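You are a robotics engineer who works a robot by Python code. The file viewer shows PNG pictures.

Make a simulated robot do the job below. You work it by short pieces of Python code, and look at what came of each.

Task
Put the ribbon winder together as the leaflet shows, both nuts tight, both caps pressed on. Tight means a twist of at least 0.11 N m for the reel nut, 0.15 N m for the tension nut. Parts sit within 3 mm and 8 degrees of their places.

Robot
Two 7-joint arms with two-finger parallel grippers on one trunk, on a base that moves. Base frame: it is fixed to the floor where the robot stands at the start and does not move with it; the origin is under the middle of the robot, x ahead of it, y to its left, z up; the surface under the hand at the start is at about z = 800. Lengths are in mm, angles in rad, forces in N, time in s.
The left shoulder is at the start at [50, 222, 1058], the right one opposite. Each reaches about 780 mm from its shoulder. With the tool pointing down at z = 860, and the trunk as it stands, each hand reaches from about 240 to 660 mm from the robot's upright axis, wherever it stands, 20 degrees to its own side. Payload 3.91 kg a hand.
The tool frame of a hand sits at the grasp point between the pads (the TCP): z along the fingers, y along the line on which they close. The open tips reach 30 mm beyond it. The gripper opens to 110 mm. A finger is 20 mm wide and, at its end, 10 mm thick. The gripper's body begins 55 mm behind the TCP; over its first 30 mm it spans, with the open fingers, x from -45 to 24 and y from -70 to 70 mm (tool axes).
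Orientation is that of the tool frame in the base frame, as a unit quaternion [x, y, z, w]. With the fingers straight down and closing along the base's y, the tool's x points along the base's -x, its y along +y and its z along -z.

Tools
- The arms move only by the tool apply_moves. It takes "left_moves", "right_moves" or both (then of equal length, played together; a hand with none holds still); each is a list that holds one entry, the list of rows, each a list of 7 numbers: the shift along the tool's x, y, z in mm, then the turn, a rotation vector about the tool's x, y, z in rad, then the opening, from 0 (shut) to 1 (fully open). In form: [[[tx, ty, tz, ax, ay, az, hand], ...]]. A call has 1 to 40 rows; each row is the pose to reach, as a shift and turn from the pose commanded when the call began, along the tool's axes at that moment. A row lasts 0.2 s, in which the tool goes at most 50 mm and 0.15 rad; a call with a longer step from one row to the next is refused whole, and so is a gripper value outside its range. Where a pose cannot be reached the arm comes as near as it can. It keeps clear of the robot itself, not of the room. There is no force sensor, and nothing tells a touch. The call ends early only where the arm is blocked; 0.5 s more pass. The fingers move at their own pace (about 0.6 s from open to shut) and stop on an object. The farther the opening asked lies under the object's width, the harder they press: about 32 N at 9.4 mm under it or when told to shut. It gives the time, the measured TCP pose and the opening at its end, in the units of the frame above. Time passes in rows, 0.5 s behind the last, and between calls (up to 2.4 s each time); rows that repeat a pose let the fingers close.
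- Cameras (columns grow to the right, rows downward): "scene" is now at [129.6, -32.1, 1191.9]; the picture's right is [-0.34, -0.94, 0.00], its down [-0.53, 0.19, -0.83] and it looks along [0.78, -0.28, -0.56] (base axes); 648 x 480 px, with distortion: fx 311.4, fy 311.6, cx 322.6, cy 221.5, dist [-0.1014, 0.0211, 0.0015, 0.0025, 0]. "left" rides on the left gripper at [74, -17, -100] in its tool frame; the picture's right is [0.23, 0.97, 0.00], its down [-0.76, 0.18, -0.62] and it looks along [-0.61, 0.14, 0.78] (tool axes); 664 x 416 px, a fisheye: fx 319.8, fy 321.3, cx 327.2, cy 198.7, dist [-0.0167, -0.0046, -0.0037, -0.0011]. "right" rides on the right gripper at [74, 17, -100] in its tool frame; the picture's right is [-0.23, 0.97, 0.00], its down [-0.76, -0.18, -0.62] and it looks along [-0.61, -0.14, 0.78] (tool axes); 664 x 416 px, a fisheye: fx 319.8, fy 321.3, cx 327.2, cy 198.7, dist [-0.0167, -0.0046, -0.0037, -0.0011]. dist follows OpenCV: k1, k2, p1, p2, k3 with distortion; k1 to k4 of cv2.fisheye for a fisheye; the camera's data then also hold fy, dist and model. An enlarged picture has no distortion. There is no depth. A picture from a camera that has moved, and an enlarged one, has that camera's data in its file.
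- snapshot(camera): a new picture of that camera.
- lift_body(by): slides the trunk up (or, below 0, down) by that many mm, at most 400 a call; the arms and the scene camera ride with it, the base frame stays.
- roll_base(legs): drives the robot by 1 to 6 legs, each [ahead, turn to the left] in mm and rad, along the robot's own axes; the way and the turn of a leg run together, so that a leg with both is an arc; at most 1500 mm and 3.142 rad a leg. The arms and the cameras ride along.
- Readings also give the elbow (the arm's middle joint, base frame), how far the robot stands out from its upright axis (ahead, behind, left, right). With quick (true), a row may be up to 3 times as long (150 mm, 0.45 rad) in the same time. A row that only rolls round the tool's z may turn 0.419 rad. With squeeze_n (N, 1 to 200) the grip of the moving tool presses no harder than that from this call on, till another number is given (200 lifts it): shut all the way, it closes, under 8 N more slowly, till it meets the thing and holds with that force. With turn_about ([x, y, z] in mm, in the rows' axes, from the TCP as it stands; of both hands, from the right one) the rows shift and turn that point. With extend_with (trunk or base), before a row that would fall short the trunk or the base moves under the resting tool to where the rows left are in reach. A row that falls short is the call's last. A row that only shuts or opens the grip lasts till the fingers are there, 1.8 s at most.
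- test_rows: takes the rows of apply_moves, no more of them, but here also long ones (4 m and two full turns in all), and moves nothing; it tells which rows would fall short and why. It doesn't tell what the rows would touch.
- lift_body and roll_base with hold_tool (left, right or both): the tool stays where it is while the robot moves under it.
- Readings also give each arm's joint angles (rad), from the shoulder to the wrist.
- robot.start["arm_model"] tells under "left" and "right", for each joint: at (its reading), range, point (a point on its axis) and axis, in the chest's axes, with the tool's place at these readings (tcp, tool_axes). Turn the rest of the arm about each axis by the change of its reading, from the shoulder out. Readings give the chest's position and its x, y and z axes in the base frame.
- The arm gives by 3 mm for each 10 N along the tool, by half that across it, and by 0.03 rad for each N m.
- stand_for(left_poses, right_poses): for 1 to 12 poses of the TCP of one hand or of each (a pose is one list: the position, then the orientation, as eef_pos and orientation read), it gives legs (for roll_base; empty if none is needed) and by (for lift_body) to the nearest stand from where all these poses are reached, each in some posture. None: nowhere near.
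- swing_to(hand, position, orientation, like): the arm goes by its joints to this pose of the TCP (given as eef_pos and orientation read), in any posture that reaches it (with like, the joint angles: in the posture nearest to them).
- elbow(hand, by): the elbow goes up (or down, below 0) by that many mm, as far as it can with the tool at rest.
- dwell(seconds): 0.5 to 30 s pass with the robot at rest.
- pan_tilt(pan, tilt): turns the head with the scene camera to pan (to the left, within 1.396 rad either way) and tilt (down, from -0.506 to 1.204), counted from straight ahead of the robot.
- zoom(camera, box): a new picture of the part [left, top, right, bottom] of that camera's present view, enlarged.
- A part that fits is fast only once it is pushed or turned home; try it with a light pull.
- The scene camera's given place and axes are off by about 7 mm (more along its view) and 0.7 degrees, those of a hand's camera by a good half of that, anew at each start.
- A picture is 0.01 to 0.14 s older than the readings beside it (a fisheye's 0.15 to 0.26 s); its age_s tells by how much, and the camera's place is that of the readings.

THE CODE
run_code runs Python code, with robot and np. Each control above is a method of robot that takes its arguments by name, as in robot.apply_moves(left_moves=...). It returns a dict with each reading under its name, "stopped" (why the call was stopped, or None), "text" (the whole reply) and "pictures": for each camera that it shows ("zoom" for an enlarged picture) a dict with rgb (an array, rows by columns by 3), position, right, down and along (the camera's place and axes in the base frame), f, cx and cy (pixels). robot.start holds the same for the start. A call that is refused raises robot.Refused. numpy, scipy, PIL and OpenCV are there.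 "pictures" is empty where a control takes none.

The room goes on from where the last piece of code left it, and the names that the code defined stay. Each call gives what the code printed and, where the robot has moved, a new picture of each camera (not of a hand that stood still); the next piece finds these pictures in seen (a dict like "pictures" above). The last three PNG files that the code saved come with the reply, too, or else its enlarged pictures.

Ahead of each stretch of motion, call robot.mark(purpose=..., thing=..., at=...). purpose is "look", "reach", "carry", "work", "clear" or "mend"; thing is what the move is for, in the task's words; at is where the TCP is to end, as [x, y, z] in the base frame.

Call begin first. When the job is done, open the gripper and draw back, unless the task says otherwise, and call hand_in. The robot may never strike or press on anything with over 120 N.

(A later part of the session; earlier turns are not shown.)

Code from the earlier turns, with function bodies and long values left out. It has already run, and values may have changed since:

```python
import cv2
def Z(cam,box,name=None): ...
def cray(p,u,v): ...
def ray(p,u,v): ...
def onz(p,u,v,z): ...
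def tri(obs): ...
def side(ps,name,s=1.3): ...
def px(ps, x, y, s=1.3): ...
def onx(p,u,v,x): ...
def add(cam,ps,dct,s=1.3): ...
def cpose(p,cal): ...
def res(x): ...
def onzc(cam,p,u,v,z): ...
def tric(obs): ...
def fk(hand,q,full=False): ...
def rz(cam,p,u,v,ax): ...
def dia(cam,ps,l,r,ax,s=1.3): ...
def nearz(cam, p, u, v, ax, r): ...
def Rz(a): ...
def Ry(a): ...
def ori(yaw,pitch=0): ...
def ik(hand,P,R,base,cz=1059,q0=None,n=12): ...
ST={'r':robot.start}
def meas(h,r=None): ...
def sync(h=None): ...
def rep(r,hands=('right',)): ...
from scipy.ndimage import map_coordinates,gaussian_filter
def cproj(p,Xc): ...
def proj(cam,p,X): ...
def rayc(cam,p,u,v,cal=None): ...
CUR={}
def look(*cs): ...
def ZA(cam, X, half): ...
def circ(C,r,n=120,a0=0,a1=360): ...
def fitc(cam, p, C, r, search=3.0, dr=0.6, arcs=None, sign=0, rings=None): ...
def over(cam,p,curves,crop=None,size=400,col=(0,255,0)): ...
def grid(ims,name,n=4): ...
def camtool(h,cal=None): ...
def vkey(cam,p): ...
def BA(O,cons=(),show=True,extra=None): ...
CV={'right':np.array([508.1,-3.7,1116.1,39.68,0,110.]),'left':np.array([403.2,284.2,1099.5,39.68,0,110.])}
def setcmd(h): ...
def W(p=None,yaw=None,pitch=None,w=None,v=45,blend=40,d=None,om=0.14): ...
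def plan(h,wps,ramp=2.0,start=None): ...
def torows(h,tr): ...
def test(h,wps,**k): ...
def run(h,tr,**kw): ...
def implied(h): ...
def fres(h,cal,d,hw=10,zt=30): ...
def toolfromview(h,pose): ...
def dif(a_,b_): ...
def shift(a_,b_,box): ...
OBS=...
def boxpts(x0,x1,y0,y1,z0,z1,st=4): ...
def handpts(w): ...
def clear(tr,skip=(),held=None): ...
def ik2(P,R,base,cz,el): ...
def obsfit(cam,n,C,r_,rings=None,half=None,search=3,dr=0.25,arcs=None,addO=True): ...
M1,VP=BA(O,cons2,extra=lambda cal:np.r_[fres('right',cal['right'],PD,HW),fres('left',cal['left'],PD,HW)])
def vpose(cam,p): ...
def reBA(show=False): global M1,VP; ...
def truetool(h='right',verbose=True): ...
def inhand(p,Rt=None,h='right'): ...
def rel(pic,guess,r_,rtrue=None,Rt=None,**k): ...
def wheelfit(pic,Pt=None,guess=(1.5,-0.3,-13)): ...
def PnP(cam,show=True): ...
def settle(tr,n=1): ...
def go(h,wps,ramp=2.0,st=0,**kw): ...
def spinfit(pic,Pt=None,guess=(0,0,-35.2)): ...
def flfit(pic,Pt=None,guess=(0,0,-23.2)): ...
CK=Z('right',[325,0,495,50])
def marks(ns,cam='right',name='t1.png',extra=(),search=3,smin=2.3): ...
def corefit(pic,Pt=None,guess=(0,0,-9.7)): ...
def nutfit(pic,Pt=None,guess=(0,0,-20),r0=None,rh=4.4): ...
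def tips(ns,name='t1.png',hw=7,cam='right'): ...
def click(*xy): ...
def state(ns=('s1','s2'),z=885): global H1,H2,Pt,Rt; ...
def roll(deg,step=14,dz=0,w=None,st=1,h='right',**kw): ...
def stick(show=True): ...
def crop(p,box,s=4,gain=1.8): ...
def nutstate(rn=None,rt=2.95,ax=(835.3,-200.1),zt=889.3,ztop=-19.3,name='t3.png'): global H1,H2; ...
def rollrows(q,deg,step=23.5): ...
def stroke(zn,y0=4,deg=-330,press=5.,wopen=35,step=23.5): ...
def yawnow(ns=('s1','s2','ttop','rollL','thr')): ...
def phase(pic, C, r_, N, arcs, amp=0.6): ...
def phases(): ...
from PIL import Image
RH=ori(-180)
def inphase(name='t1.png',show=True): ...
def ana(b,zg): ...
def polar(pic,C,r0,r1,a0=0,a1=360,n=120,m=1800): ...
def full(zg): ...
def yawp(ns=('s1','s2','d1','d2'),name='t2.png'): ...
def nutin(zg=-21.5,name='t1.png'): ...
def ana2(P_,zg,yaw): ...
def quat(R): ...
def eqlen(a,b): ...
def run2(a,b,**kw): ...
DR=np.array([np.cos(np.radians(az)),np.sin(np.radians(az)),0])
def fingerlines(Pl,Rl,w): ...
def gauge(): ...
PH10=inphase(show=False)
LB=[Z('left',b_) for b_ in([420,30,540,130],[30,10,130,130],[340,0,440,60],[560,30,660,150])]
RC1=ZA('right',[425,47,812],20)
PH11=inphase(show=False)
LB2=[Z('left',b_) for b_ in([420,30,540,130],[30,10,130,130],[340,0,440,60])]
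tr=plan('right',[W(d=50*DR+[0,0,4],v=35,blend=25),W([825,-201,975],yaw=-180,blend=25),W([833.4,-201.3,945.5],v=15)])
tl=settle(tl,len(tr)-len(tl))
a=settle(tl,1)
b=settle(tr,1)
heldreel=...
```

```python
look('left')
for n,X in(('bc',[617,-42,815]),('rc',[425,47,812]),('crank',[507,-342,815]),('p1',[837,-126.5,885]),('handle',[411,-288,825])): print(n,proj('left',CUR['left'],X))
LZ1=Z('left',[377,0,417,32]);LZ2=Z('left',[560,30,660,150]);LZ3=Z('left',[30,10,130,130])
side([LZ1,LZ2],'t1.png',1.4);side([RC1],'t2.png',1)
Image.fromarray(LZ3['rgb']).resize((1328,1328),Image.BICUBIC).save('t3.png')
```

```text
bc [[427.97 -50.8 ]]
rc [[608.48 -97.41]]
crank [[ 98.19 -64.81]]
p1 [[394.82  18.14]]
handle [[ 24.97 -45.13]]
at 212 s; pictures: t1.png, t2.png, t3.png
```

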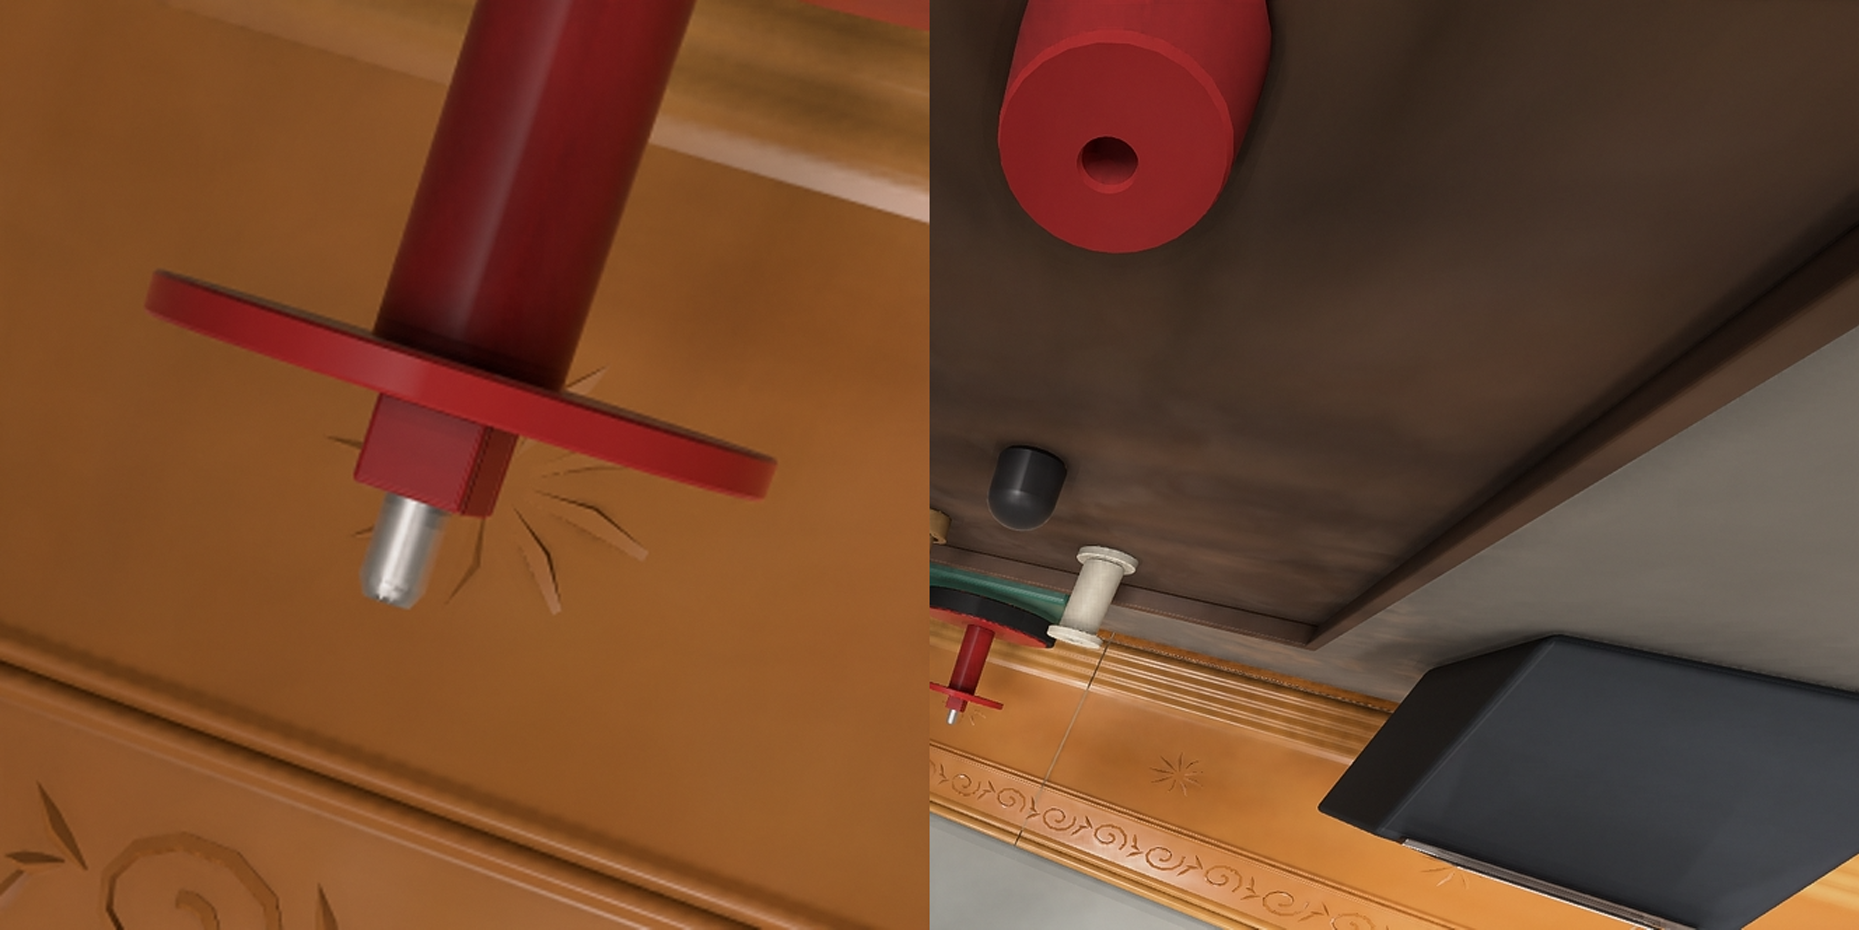

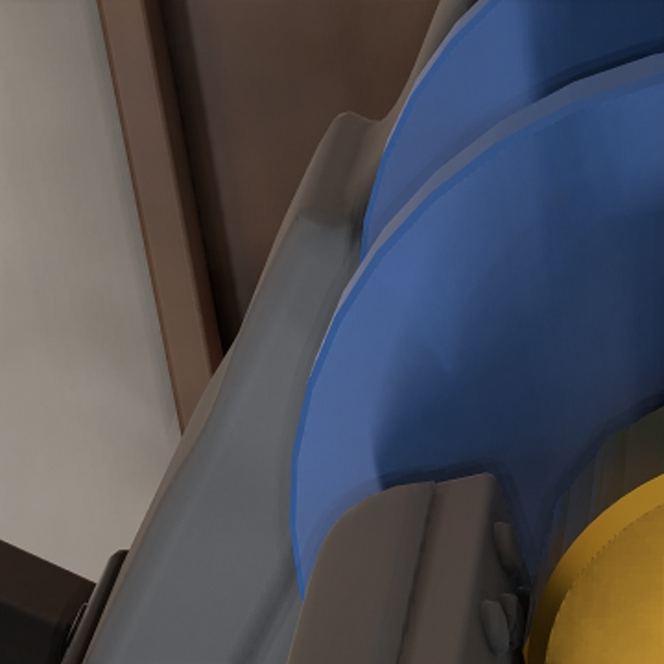

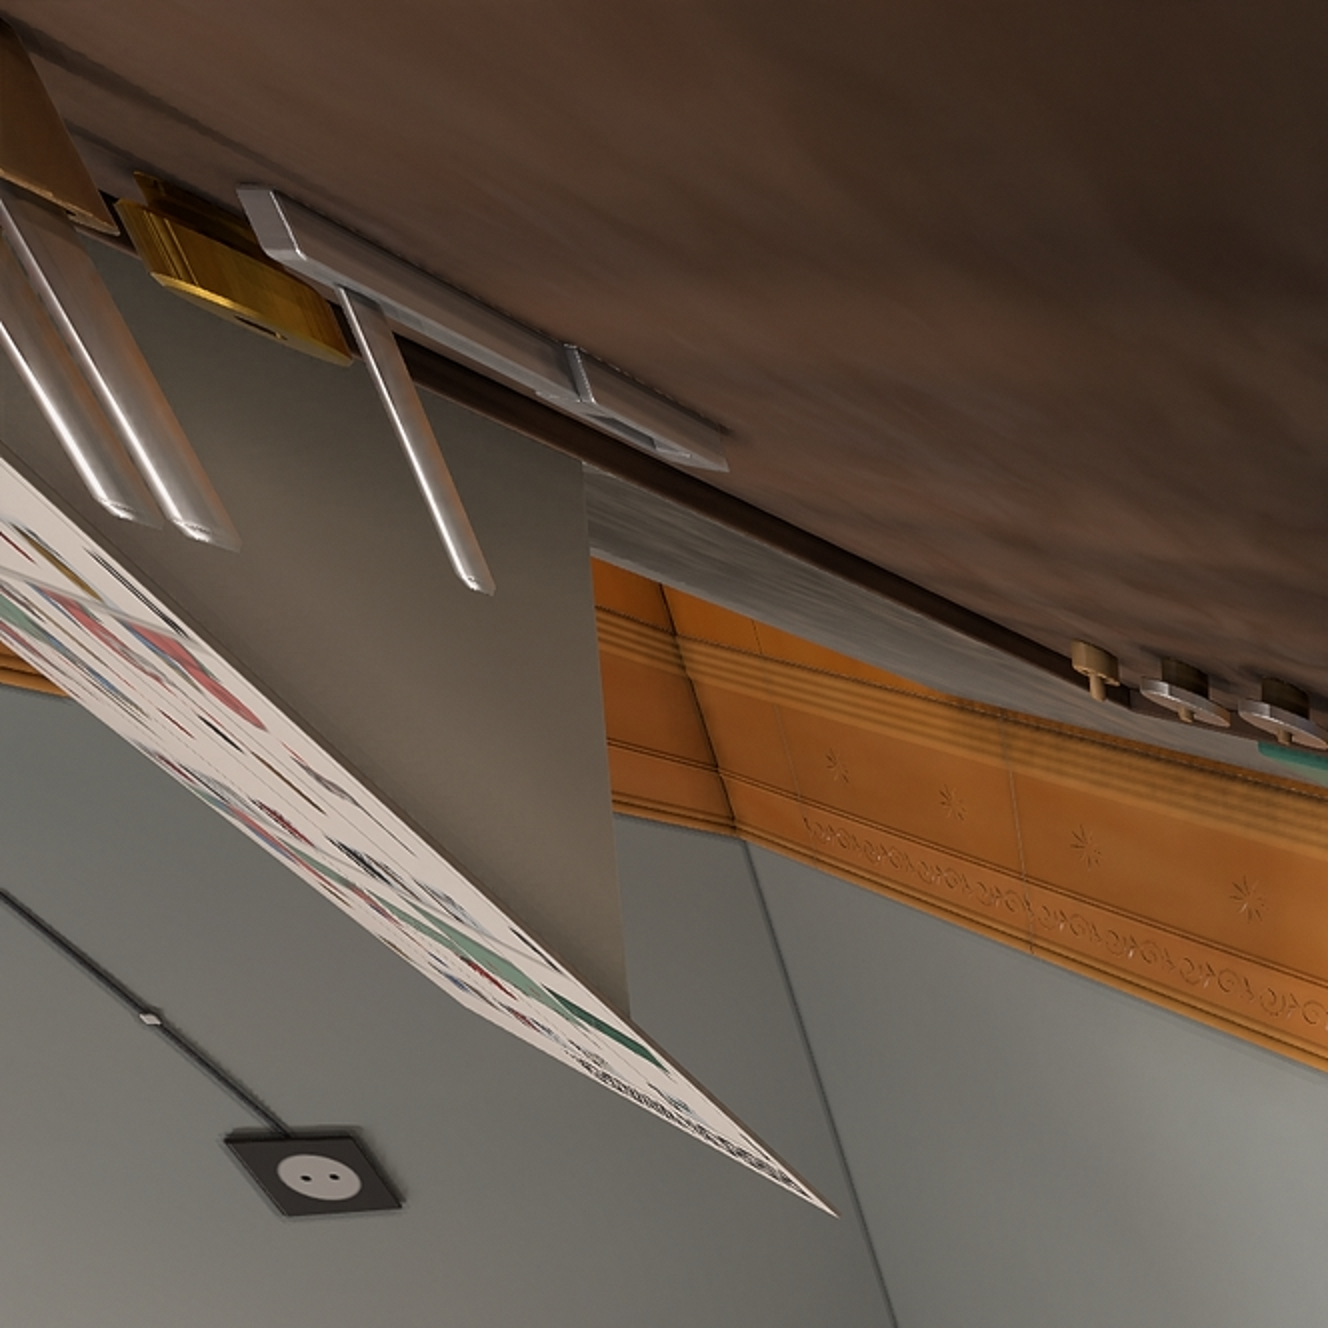

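```python
robot.mark(purpose='carry',thing='reel with its tight nut, back onto its post',at=[835,-200,900])
run2(a,b)
look('scene','right');fs=marks(['s1','rollL','rollR','d1','d2'],smin=2.0,name='t2.png');PnP('right');Pt,Rt=truetool()
C=nutin(-17.4,'t1.png')
zs=ZA('scene',[835,-200,865],45);ft=over('scene',zs,[circ(M1['p2t']+[0,0,-3],3,16),circ(Pt+[0,0,-81.7],17.75,60),circ(M1['p1t']+[0,0,-2],4,16)],crop=(324,240,240),size=800);Image.fromarray(ft).save('t3.png')
```

```text
t=214.8 left pos [ 269.7  199.5 1039.3] err [-0.3 -0.5 -0.7] rot err(mrad) [ 3.69 -2.53  4.43] w 79.9 q [ 1.55  0.44 -2.05  1.58 -2.6  -0.77 -2.3 ] elbow [-145.2  263.2 1174.7] chest z 1186.1
t=214.8 right pos [ 834.1 -201.1  945.2] err [ 0.7  0.2 -0.3] rot err(mrad) [ 4. -6.  8.] w 26.9 q [ 0.65  1.65 -1.05  0.82 -1.25  1.32  0.37] elbow [ 563.6 -288.7 1197. ] chest z 1186.1
right s1 [ 804.58 -261.57  830.58] r 4.938 s 6.25
right rollL [691.15 -30.08 836.27] r 4.41 s 7.38
right rollR [ 619.11 -154.78  836.39] r 4.437 s 0.55
rollR rejected
right d1 [ 678.33 -268.29  818.  ] r 16.85 s 4.05
right d2 [ 677.99 -323.79  818.  ] r 16.792 s 7.53
PnP shift [ 0.18  0.29 -0.8 ] [ 1.75 -1.29  0.52] {'rollL': 0.04, 's1': 0.04, 'd1': 0.05, 'd2': 0.14}
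true tool [ 834.17 -200.59  943.67] minus cmd [ 0.77  0.71 -1.83] rot mrad [ 5.73 -5.7  10.11]
nut rel TCP (base axes) [ -0.17  -0.09 -17.4 ] fit [ -0.17  -0.09 -17.4 ] 12.94 tip above nut 6.98 0.07
at 215 s; pictures: scene, right, left, t2.png, t1.png, t3.png
```

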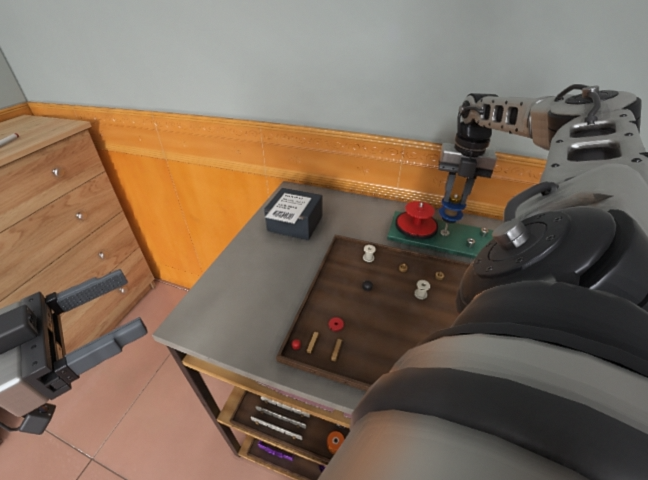

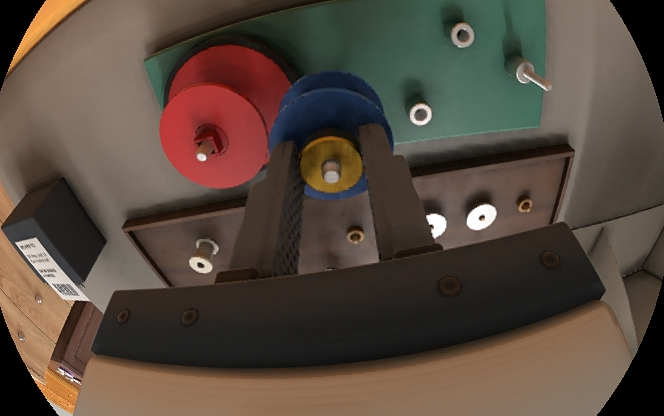

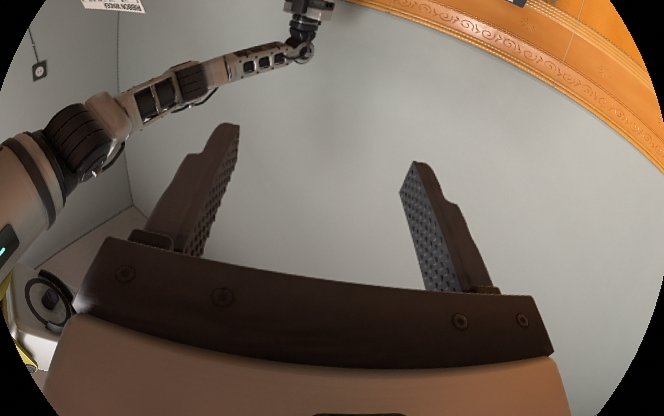

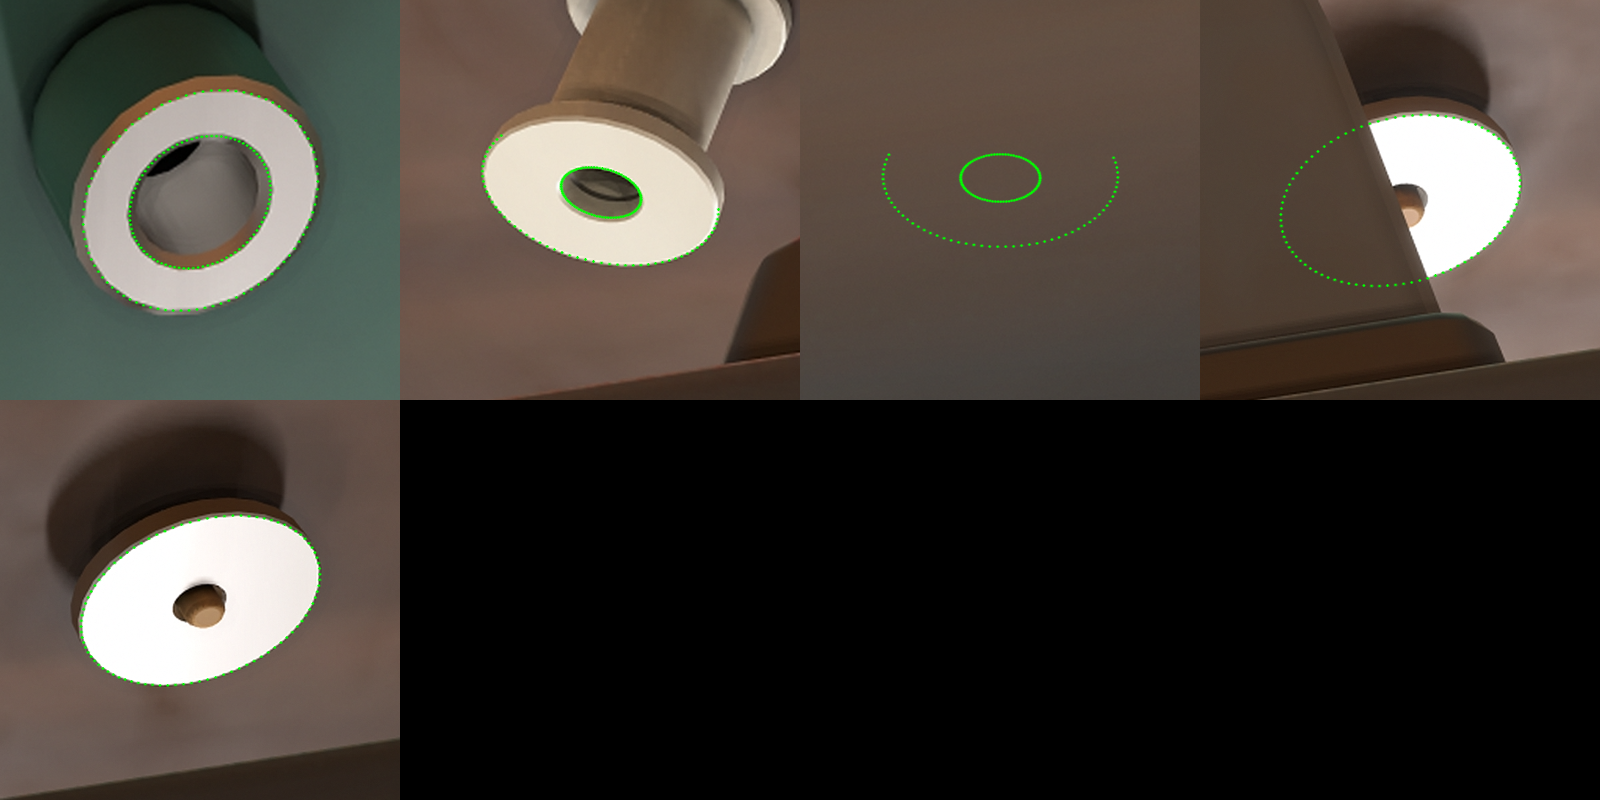

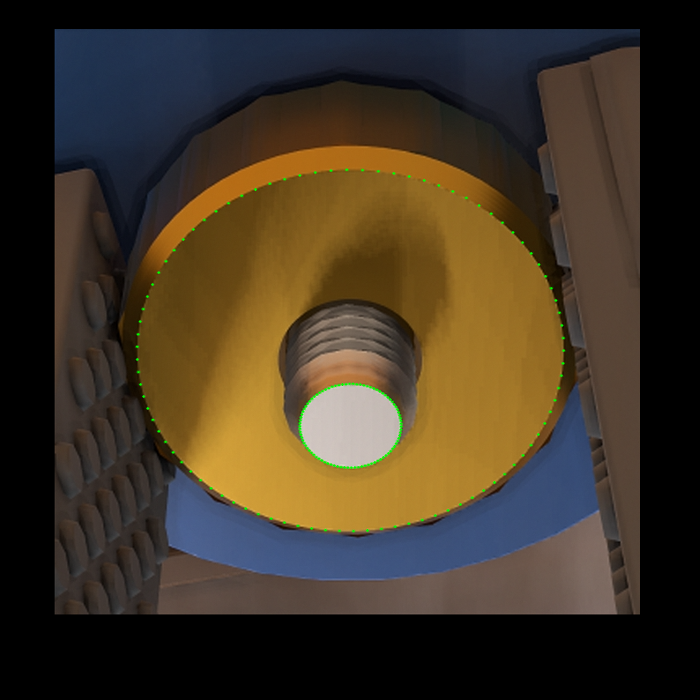

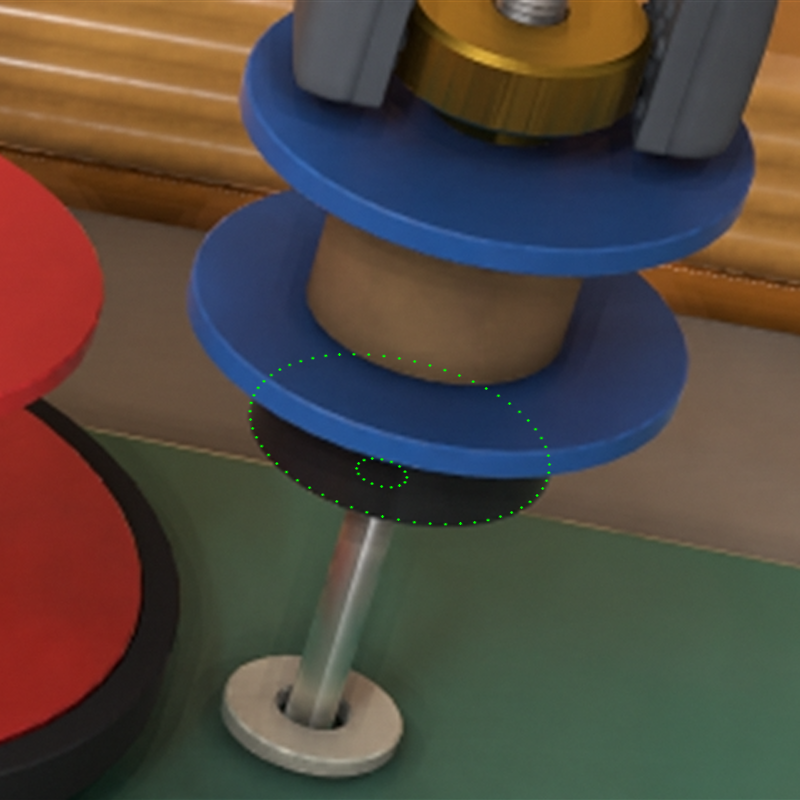

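```python
robot.mark(purpose='carry',thing='reel, down its post onto the washer',at=[835,-200,900])
go('right',[W(d=[0.7,0.7,-1],v=3,blend=0),W(d=[0,0,-9],v=3.5,blend=0),W([834.1,-200.8,901.0],v=9)],ramp=1,st=1)
look('scene','right');fs=marks(['s1','s2','rollL'],smin=2.0,name='t2.png');PnP('right');Pt,Rt=truetool()
C=nutin(-17.4,'t1.png');print(Pt+C)
zs=ZA('scene',[835,-185,855],60);Image.fromarray(zs['rgb']).resize((1296,960)).save('t3.png')
```

```text
t=216.6 right pos [ 835.2 -200.5  899.7] err [ 1.1  0.3 -1.3] rot err(mrad) [ 6. -6.  8.] w 26.9 q [ 0.6   1.57 -1.1   0.74 -1.19  1.24  0.33] elbow [ 568.3 -273.1 1175.2] chest z 1186.1
right s1 [ 808.05 -259.03  830.58] r 4.836 s 6.62
right s2 [ 862.09 -294.81  830.64] r 4.839 s 3.8
right rollL [691.3  -27.73 836.27] r 4.521 s 0.58
rollL rejected
PnP shift [-0.64 -0.81  2.86] [-0.54  0.79  0.2 ] {'s1': 0.03, 's2': 0.03}
true tool [ 835.85 -199.61  903.64] minus cmd [1.75 1.19 2.64] rot mrad [ 3.69 -5.15  7.8 ]
nut rel TCP (base axes) [ -0.16  -0.09 -17.4 ] fit [ -0.16  -0.09 -17.4 ] 12.94 tip above nut 6.97 0.06
[ 835.69 -199.7   886.25]
at 217 s; pictures: scene, right, t2.png, t1.png, t3.png
```

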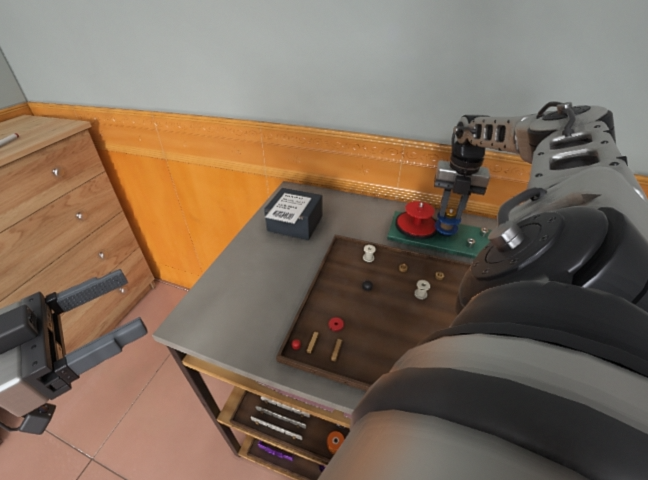

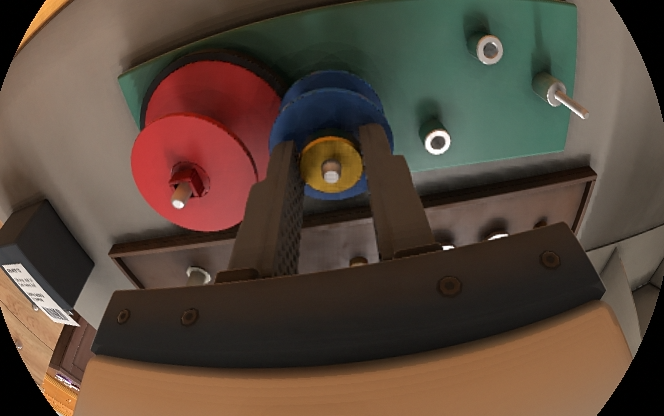

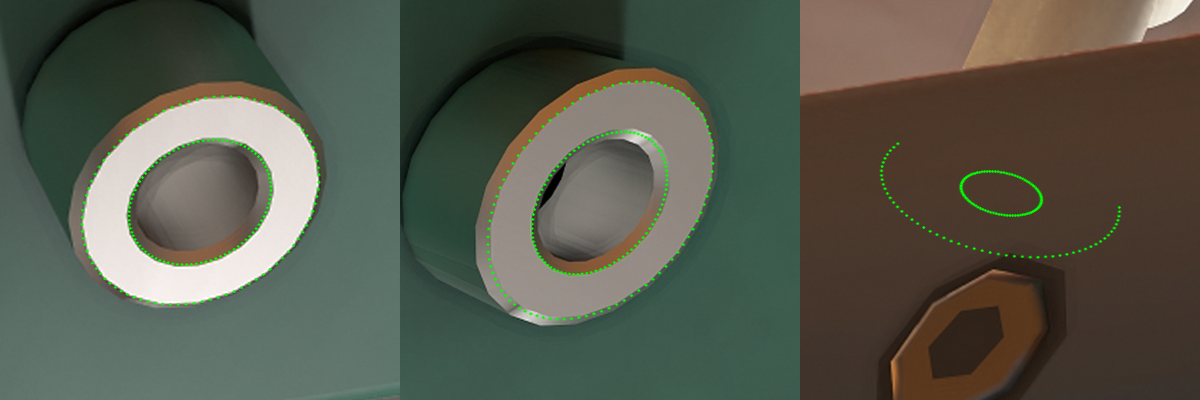

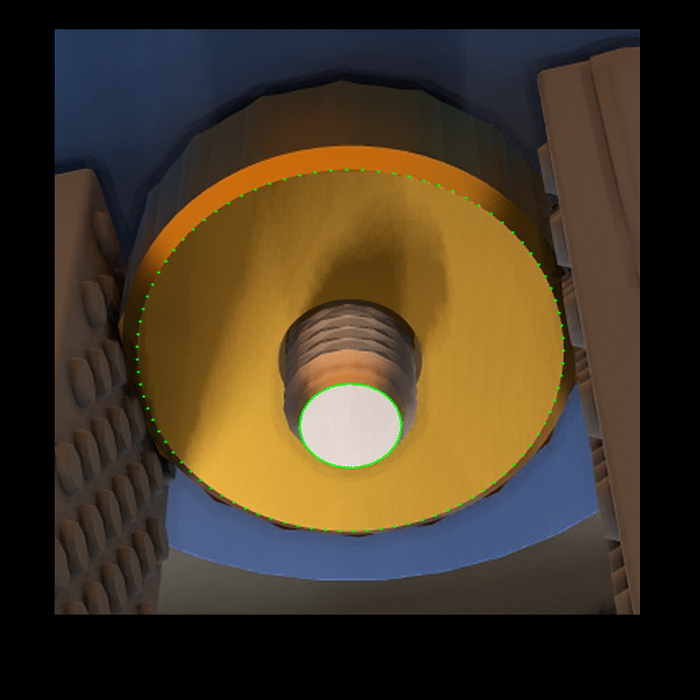

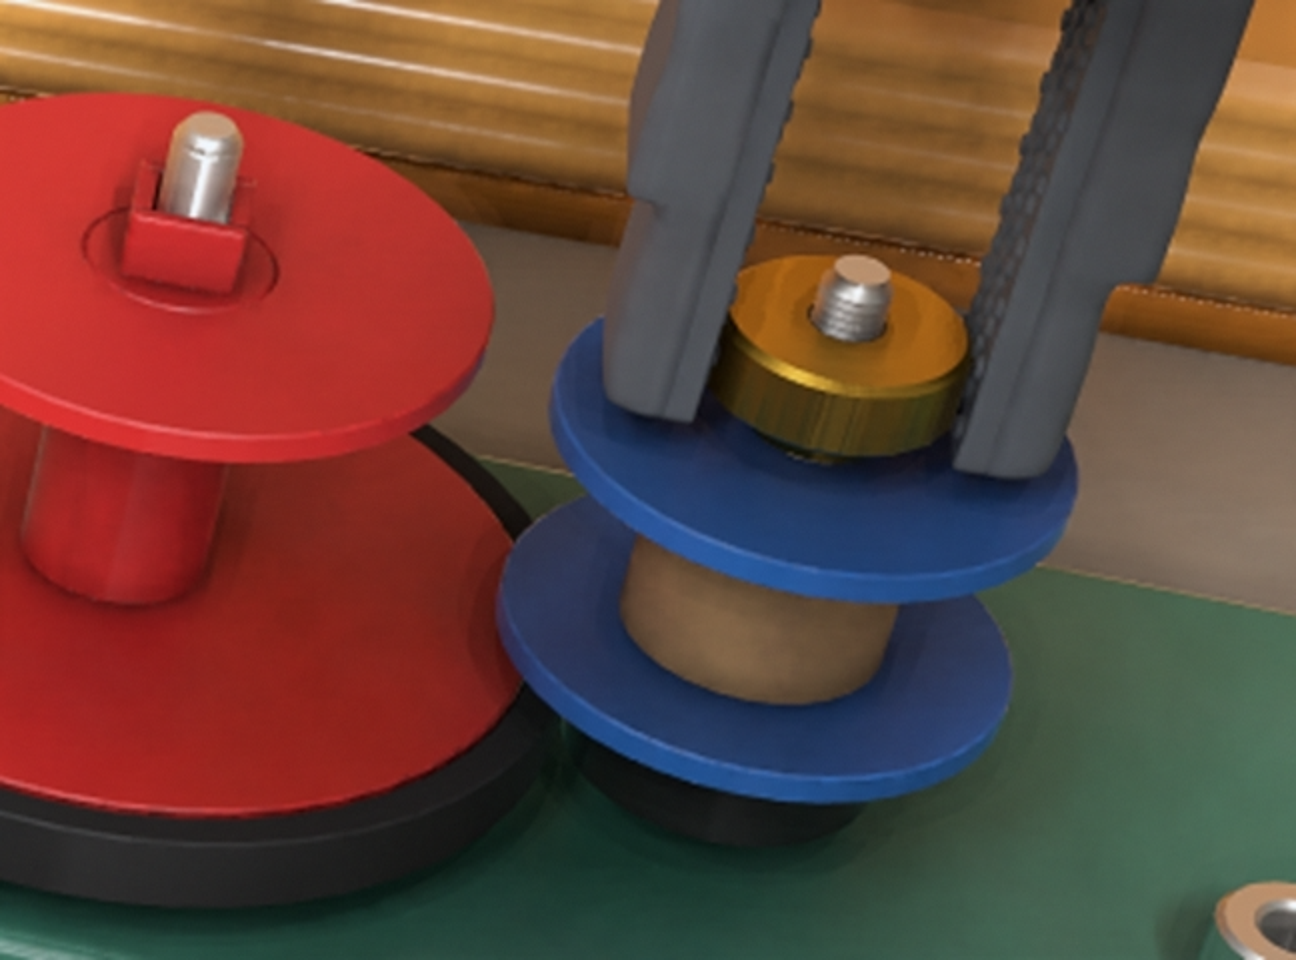

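```python
def rect(cam,p,C,half,n=600,az=0):
    # top-down picture of the plane z=C[2]; up = +x turned by az, left = +y
    s=np.linspace(half,-half,n);X,Y=np.meshgrid(s,s,indexing='ij');c_,s_=np.cos(np.radians(az)),np.sin(np.radians(az))
    P=np.stack([C[0]+c_*X-s_*Y,C[1]+s_*X+c_*Y,np.full_like(X,C[2])],-1);uv=proj(cam,p,P.reshape(-1,3)).reshape(n,n,2).astype(np.float32)
    return cv2.remap(p['rgb'],uv[...,0],uv[...,1],cv2.INTER_CUBIC)
def gridl(im,half,step=2,big=10):
    im=im.copy();n=im.shape[0]
    for v in np.arange(-int(half/step)*step,half+.01,step):
        for w_ in np.arange(-int(half/step)*step,half+.01,step):
            q=((half-w_)/(2*half)*(n-1),(half-v)/(2*half)*(n-1));cv2.circle(im,(int(q[0]*16),int(q[1]*16)),30 if (v==0 and w_==0) else 14,(0,255,0),-1,cv2.LINE_AA,4)
    return im
WB=ZA('right',[837,-126.5,884],20);WBs=ZA('scene',[837,-126.5,884],20)
def gam(im,g=.6): return (255*(im/255.)**g).astype(np.uint8)
grid([gam(gridl(rect('right',WB,[837,-126.55,882.5],12),12)),gridl(rect('scene',WBs,[837,-126.55,882.5],12),12),cv2.resize(gam(WB['rgb']),(600,600))],'t1.png')
print(type(CK), getattr(CK,'shape',None) or CK.keys())
```

```text
<class 'dict'> dict_keys(['position', 'right', 'down', 'along', 'f', 'cx', 'cy', 'age_s', 'rgb', '_pose'])
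at 217 s; pictures: t1.png
```

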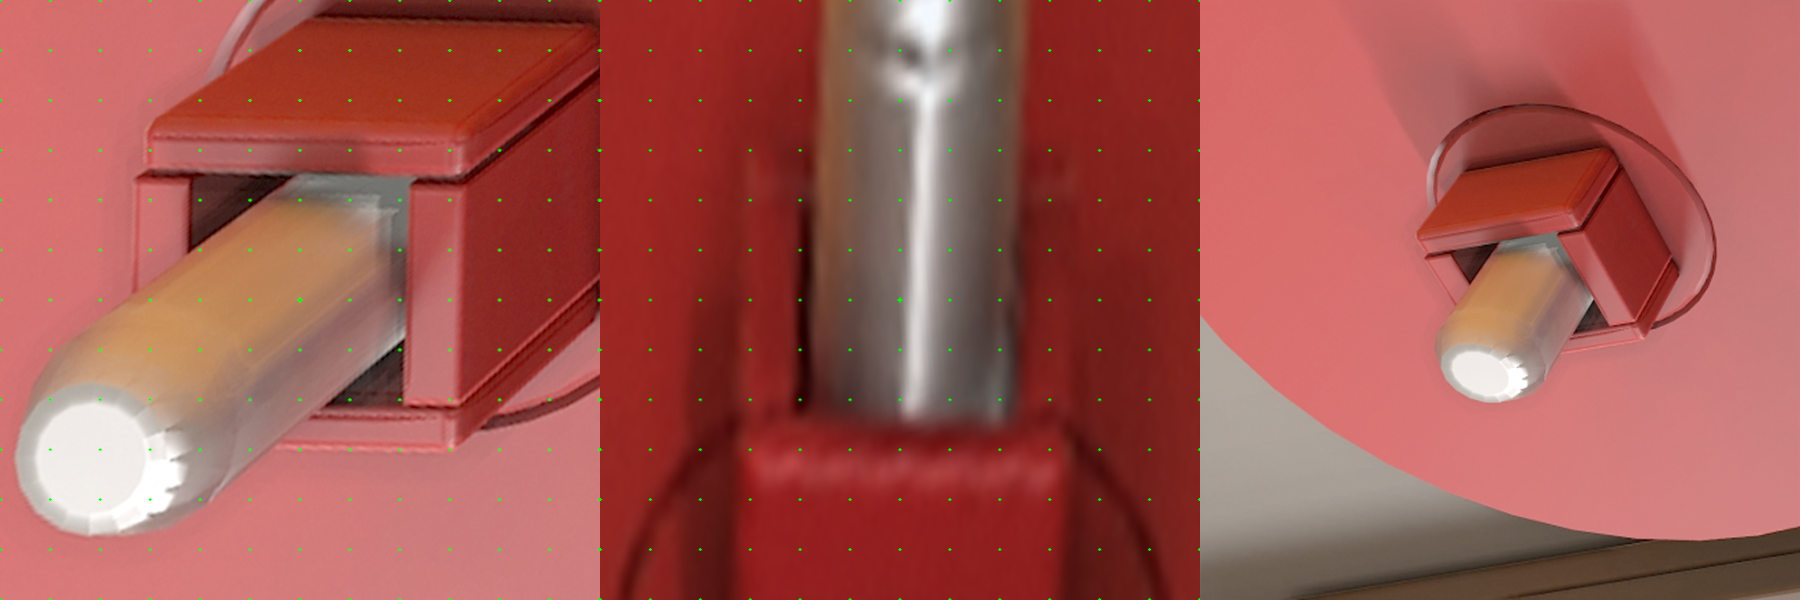

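```python
OBS['nut1']=(835.3,-200.1,13.5,882.5)
robot.mark(purpose='clear',thing='reel nut',at=[834,-201,940])
go('right',[W(w=39)],ramp=0)
wps=[W([834.1,-200.8,945],v=25,blend=20),W([545,-335,900],yaw=-185.3,blend=25),W([527.4,-344.1,866],v=20)]
tr=plan('right',wps);clear(tr);test('right',wps)
robot.mark(purpose='reach',thing='crank',at=[528.7,-343.8,838.5])
go('right',wps,st=2)
look('scene','right');fs=marks(['nut2','rollR','felt','d1','d2'],smin=2.0,name='t2.png');PnP('right');Pt,Rt=truetool()
CK2=ZA('right',[515,-343,815],48)
grid([gridl(rect('right',CK2,[528.7,-343.8,815],16,800),16),gridl(rect('right',CK2,[505,-341.5,815],40,800),40,5)],'t1.png')
```

```text
t=217.2 right pos [ 835.3 -200.5  899.8] err [ 1.2  0.3 -1.2] rot err(mrad) [ 6. -6.  6.] w 38.8 q [ 0.6   1.57 -1.1   0.74 -1.19  1.24  0.33] elbow [ 568.3 -273.1 1175.2] chest z 1186.1
clearance [('nut1', 5.3), ('wheelU', 8.6), ('fl2', 10.3), ('spindleT', 12.7), ('core', 14.1)]
13 rows
every row is in reach
t=220.3 right pos [ 528.1 -344.5  865.5] err [ 0.7 -0.4 -0.5] rot err(mrad) [ 5.81 -4.27  6.47] w 38.8 q [ 0.55  2.29 -2.03  2.13 -1.28  0.18  0.72] elbow [ 470.1 -366.  1338.7] chest z 1187.6
right nut2 [ 482.27 -388.2   822.22] r 3.441 s 1.59
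nut2 rejected
right rollR [ 620.09 -154.82  836.39] r 4.424 s 7.24
right felt [492.16  -5.84 812.64] r 3.439 s 4.97
d1 out of view
d2 out of view
PnP shift [-1.19 -0.02 -0.99] [-1.09 -0.15  0.62] {'felt': 0.05, 'rollR': 0.02}
true tool [ 529.15 -344.56  864.91] minus cmd [ 1.75 -0.46 -1.09] rot mrad [ 6.15 -3.56  8.66]
at 220 s; pictures: scene, right, t2.png, t1.png
```

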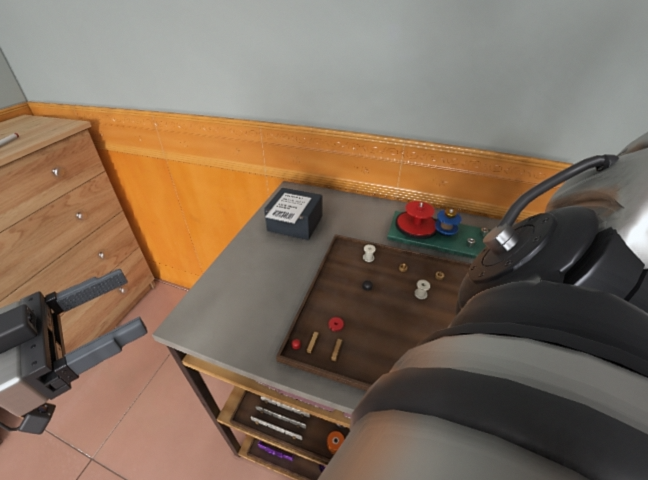

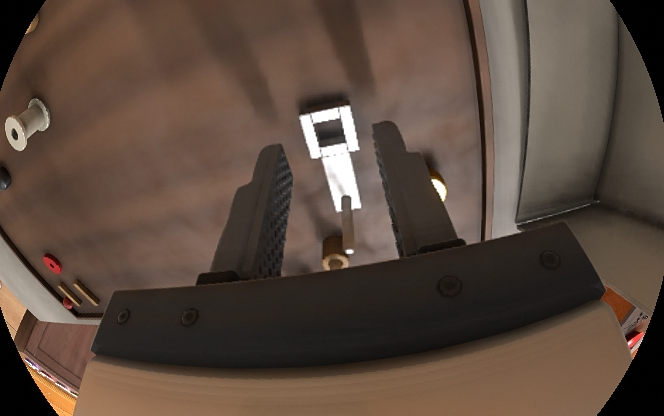

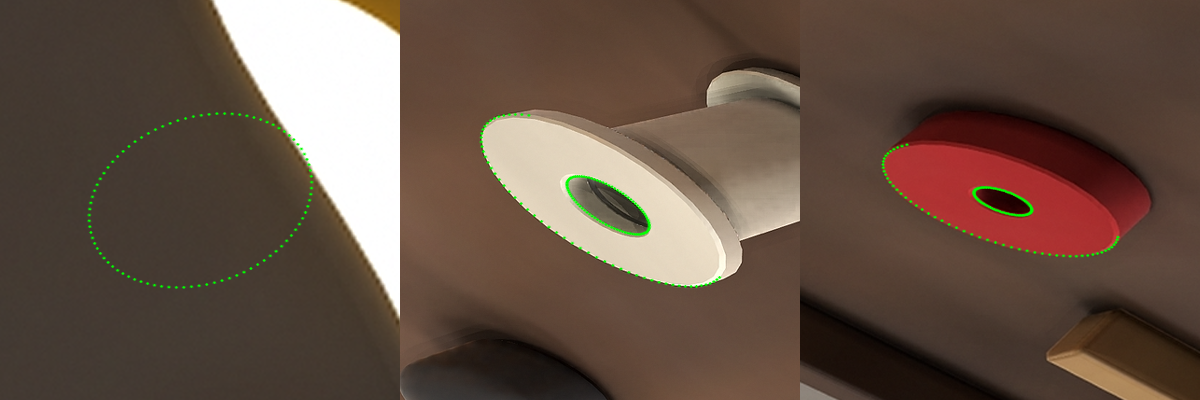

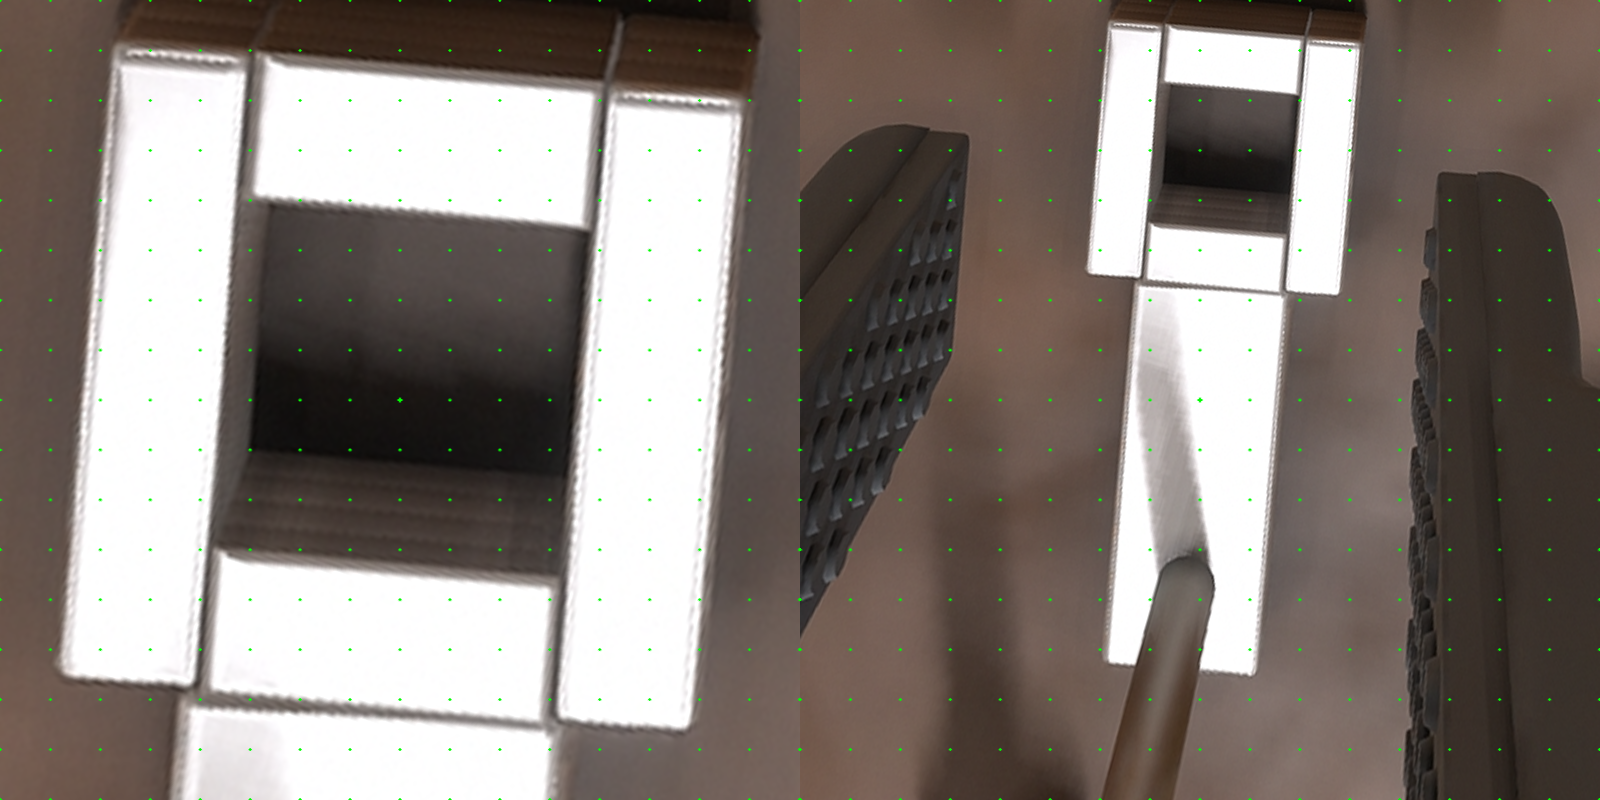

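```python
go('right',[W([527.4,-343.6,839.4],w=33,v=12)],ramp=1)
go('right',[W(w=0)],ramp=0,squeeze_n=28)
look('right');q=inhand(Z('right',[281,90,381,190]),RH);CK3=q
grid([gridl(rect('right',q,[0,0,-23.3],16,800),16),cv2.resize(q['rgb'],(800,800))],'t1.png')
```

```text
t=221.7 right pos [ 529.3 -344.3  838.7] err [ 1.9 -0.7 -0.7] rot err(mrad) [ 5.81 -4.27  4.47] w 32.9 q [ 0.43  2.14 -2.02  2.08 -1.31  0.03  0.81] elbow [ 503.  -341.5 1316.1] chest z 1187.6
t=222.5 right pos [ 529.4 -344.4  838.5] err [ 2.  -0.8 -0.9] rot err(mrad) [6.18 3.72 6.47] w 25.0 q [ 0.46  2.15 -2.04  2.07 -1.31  0.07  0.8 ] elbow [ 499.4 -348.1 1316.3] chest z 1187.6
at 223 s; pictures: scene, right, t1.png
```

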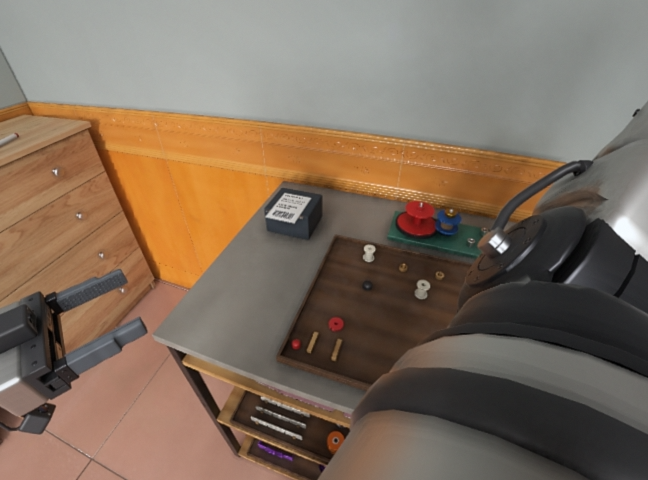

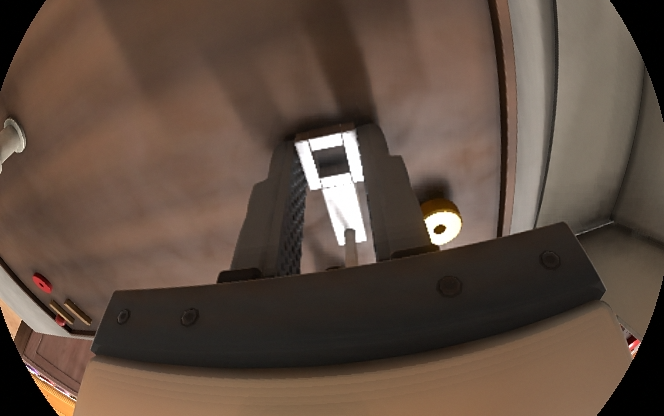

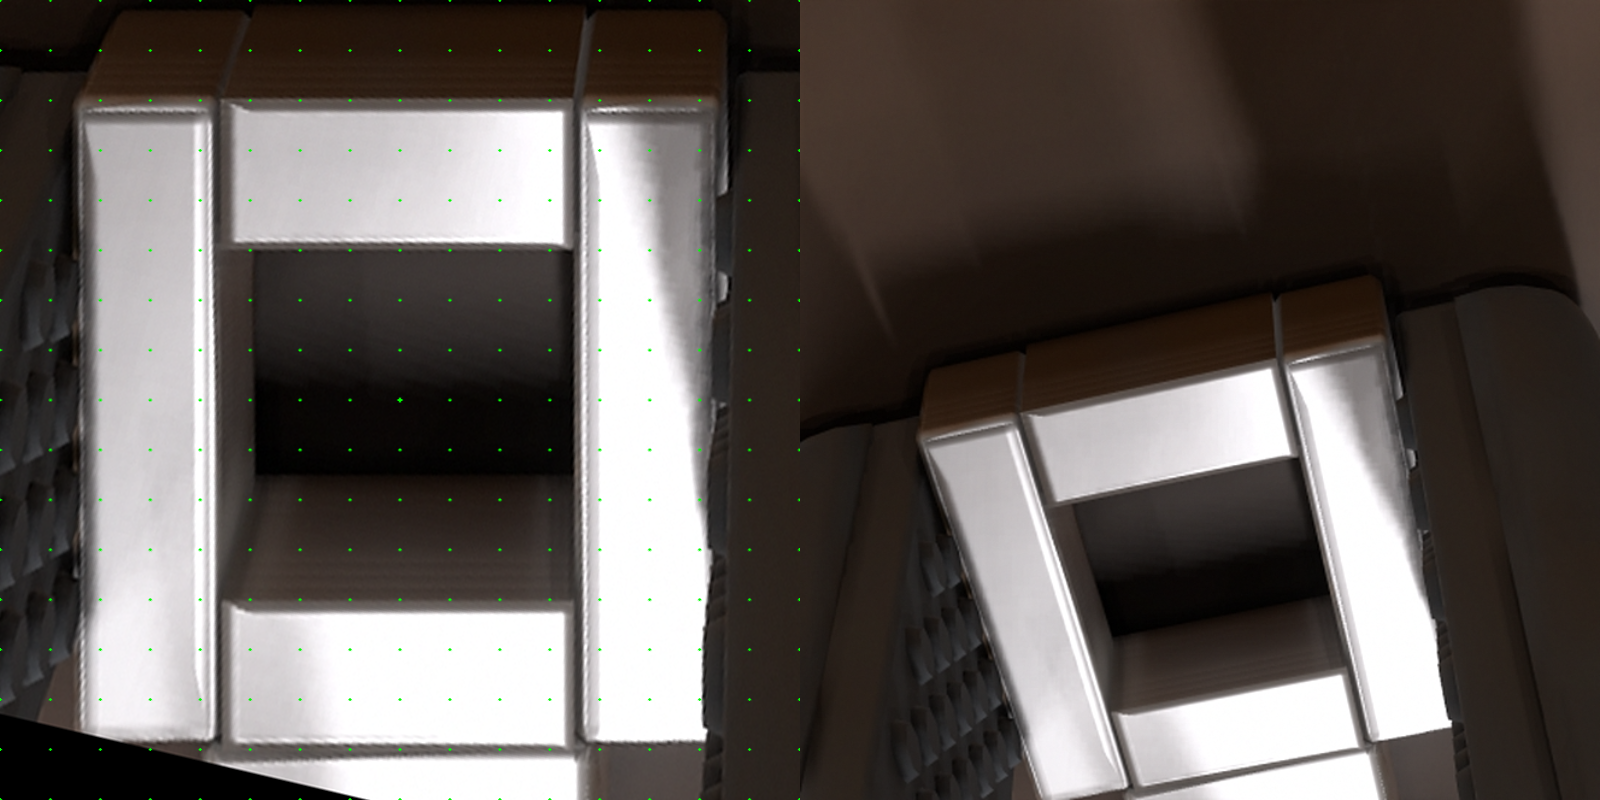

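```python
fs=marks(['nut2','felt'],smin=2.0,name='t2.png');PnP('right');Pt,Rt=truetool()
z=Z('right',[281,110,381,210])
def edges(im,half,lines):
    # strongest grey edge near each expected line; lines: ('x'|'y', value, from, to)
    g=gaussian_filter(im.astype(float).mean(2),1.0);n=im.shape[0];ppm=(n-1)/(2*half);out=[]
    for ax,v,a0,a1 in lines:
        G=g if ax=='x' else g.T;c=(half-v)*ppm;i0,i1=int(c-.8*ppm),int(c+.8*ppm);j0,j1=sorted([int((half-a0)*ppm),int((half-a1)*ppm)])
        pr=np.abs(np.diff(G[i0:i1,j0:j1].mean(1)));k=pr.argmax();out.append(round(half-(i0+k+.5)/ppm,2))
    return out
A=rect('right',CK2,[529.2,-343.9,815],16,800,az=-4.8);B=rect('right',z,[529.2,-344.4,815],16,800,az=-4.9)
for im in (A,B): print(edges(im,16,[('x',12.7,-5,5),('x',7,-5,5),('x',-7,-5,5),('x',-12.7,8,11),('y',12.7,-5,5),('y',7,-5,5),('y',-7,0,5),('y',-12.7,0,5)]))
grid([gridl(A,16),gridl(B,16)],'t1.png')
```

```text
right nut2 [ 480.57 -384.99  822.22] r 3.369 s 10.01
right felt [492.78  -8.83 812.64] r 3.406 s 4.7
PnP shift [-1.13 -0.02  0.09] [-0.87  0.32 -0.02] {'felt': 0.03, 'nut2': 0.01}
true tool [ 528.85 -343.98  837.27] minus cmd [ 1.45 -0.38 -2.13] rot mrad [2.53 5.85 5.29]
[np.float64(12.42), np.float64(7.13), np.float64(-7.49), np.float64(-12.62), np.float64(12.7), np.float64(7.25), np.float64(-7.21), np.float64(-12.66)]
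[np.float64(12.14), np.float64(6.41), np.float64(-7.73), np.float64(-13.42), np.float64(13.02), np.float64(7.69), np.float64(-6.85), np.float64(-12.66)]
at 223 s; pictures: t2.png, t1.png
```

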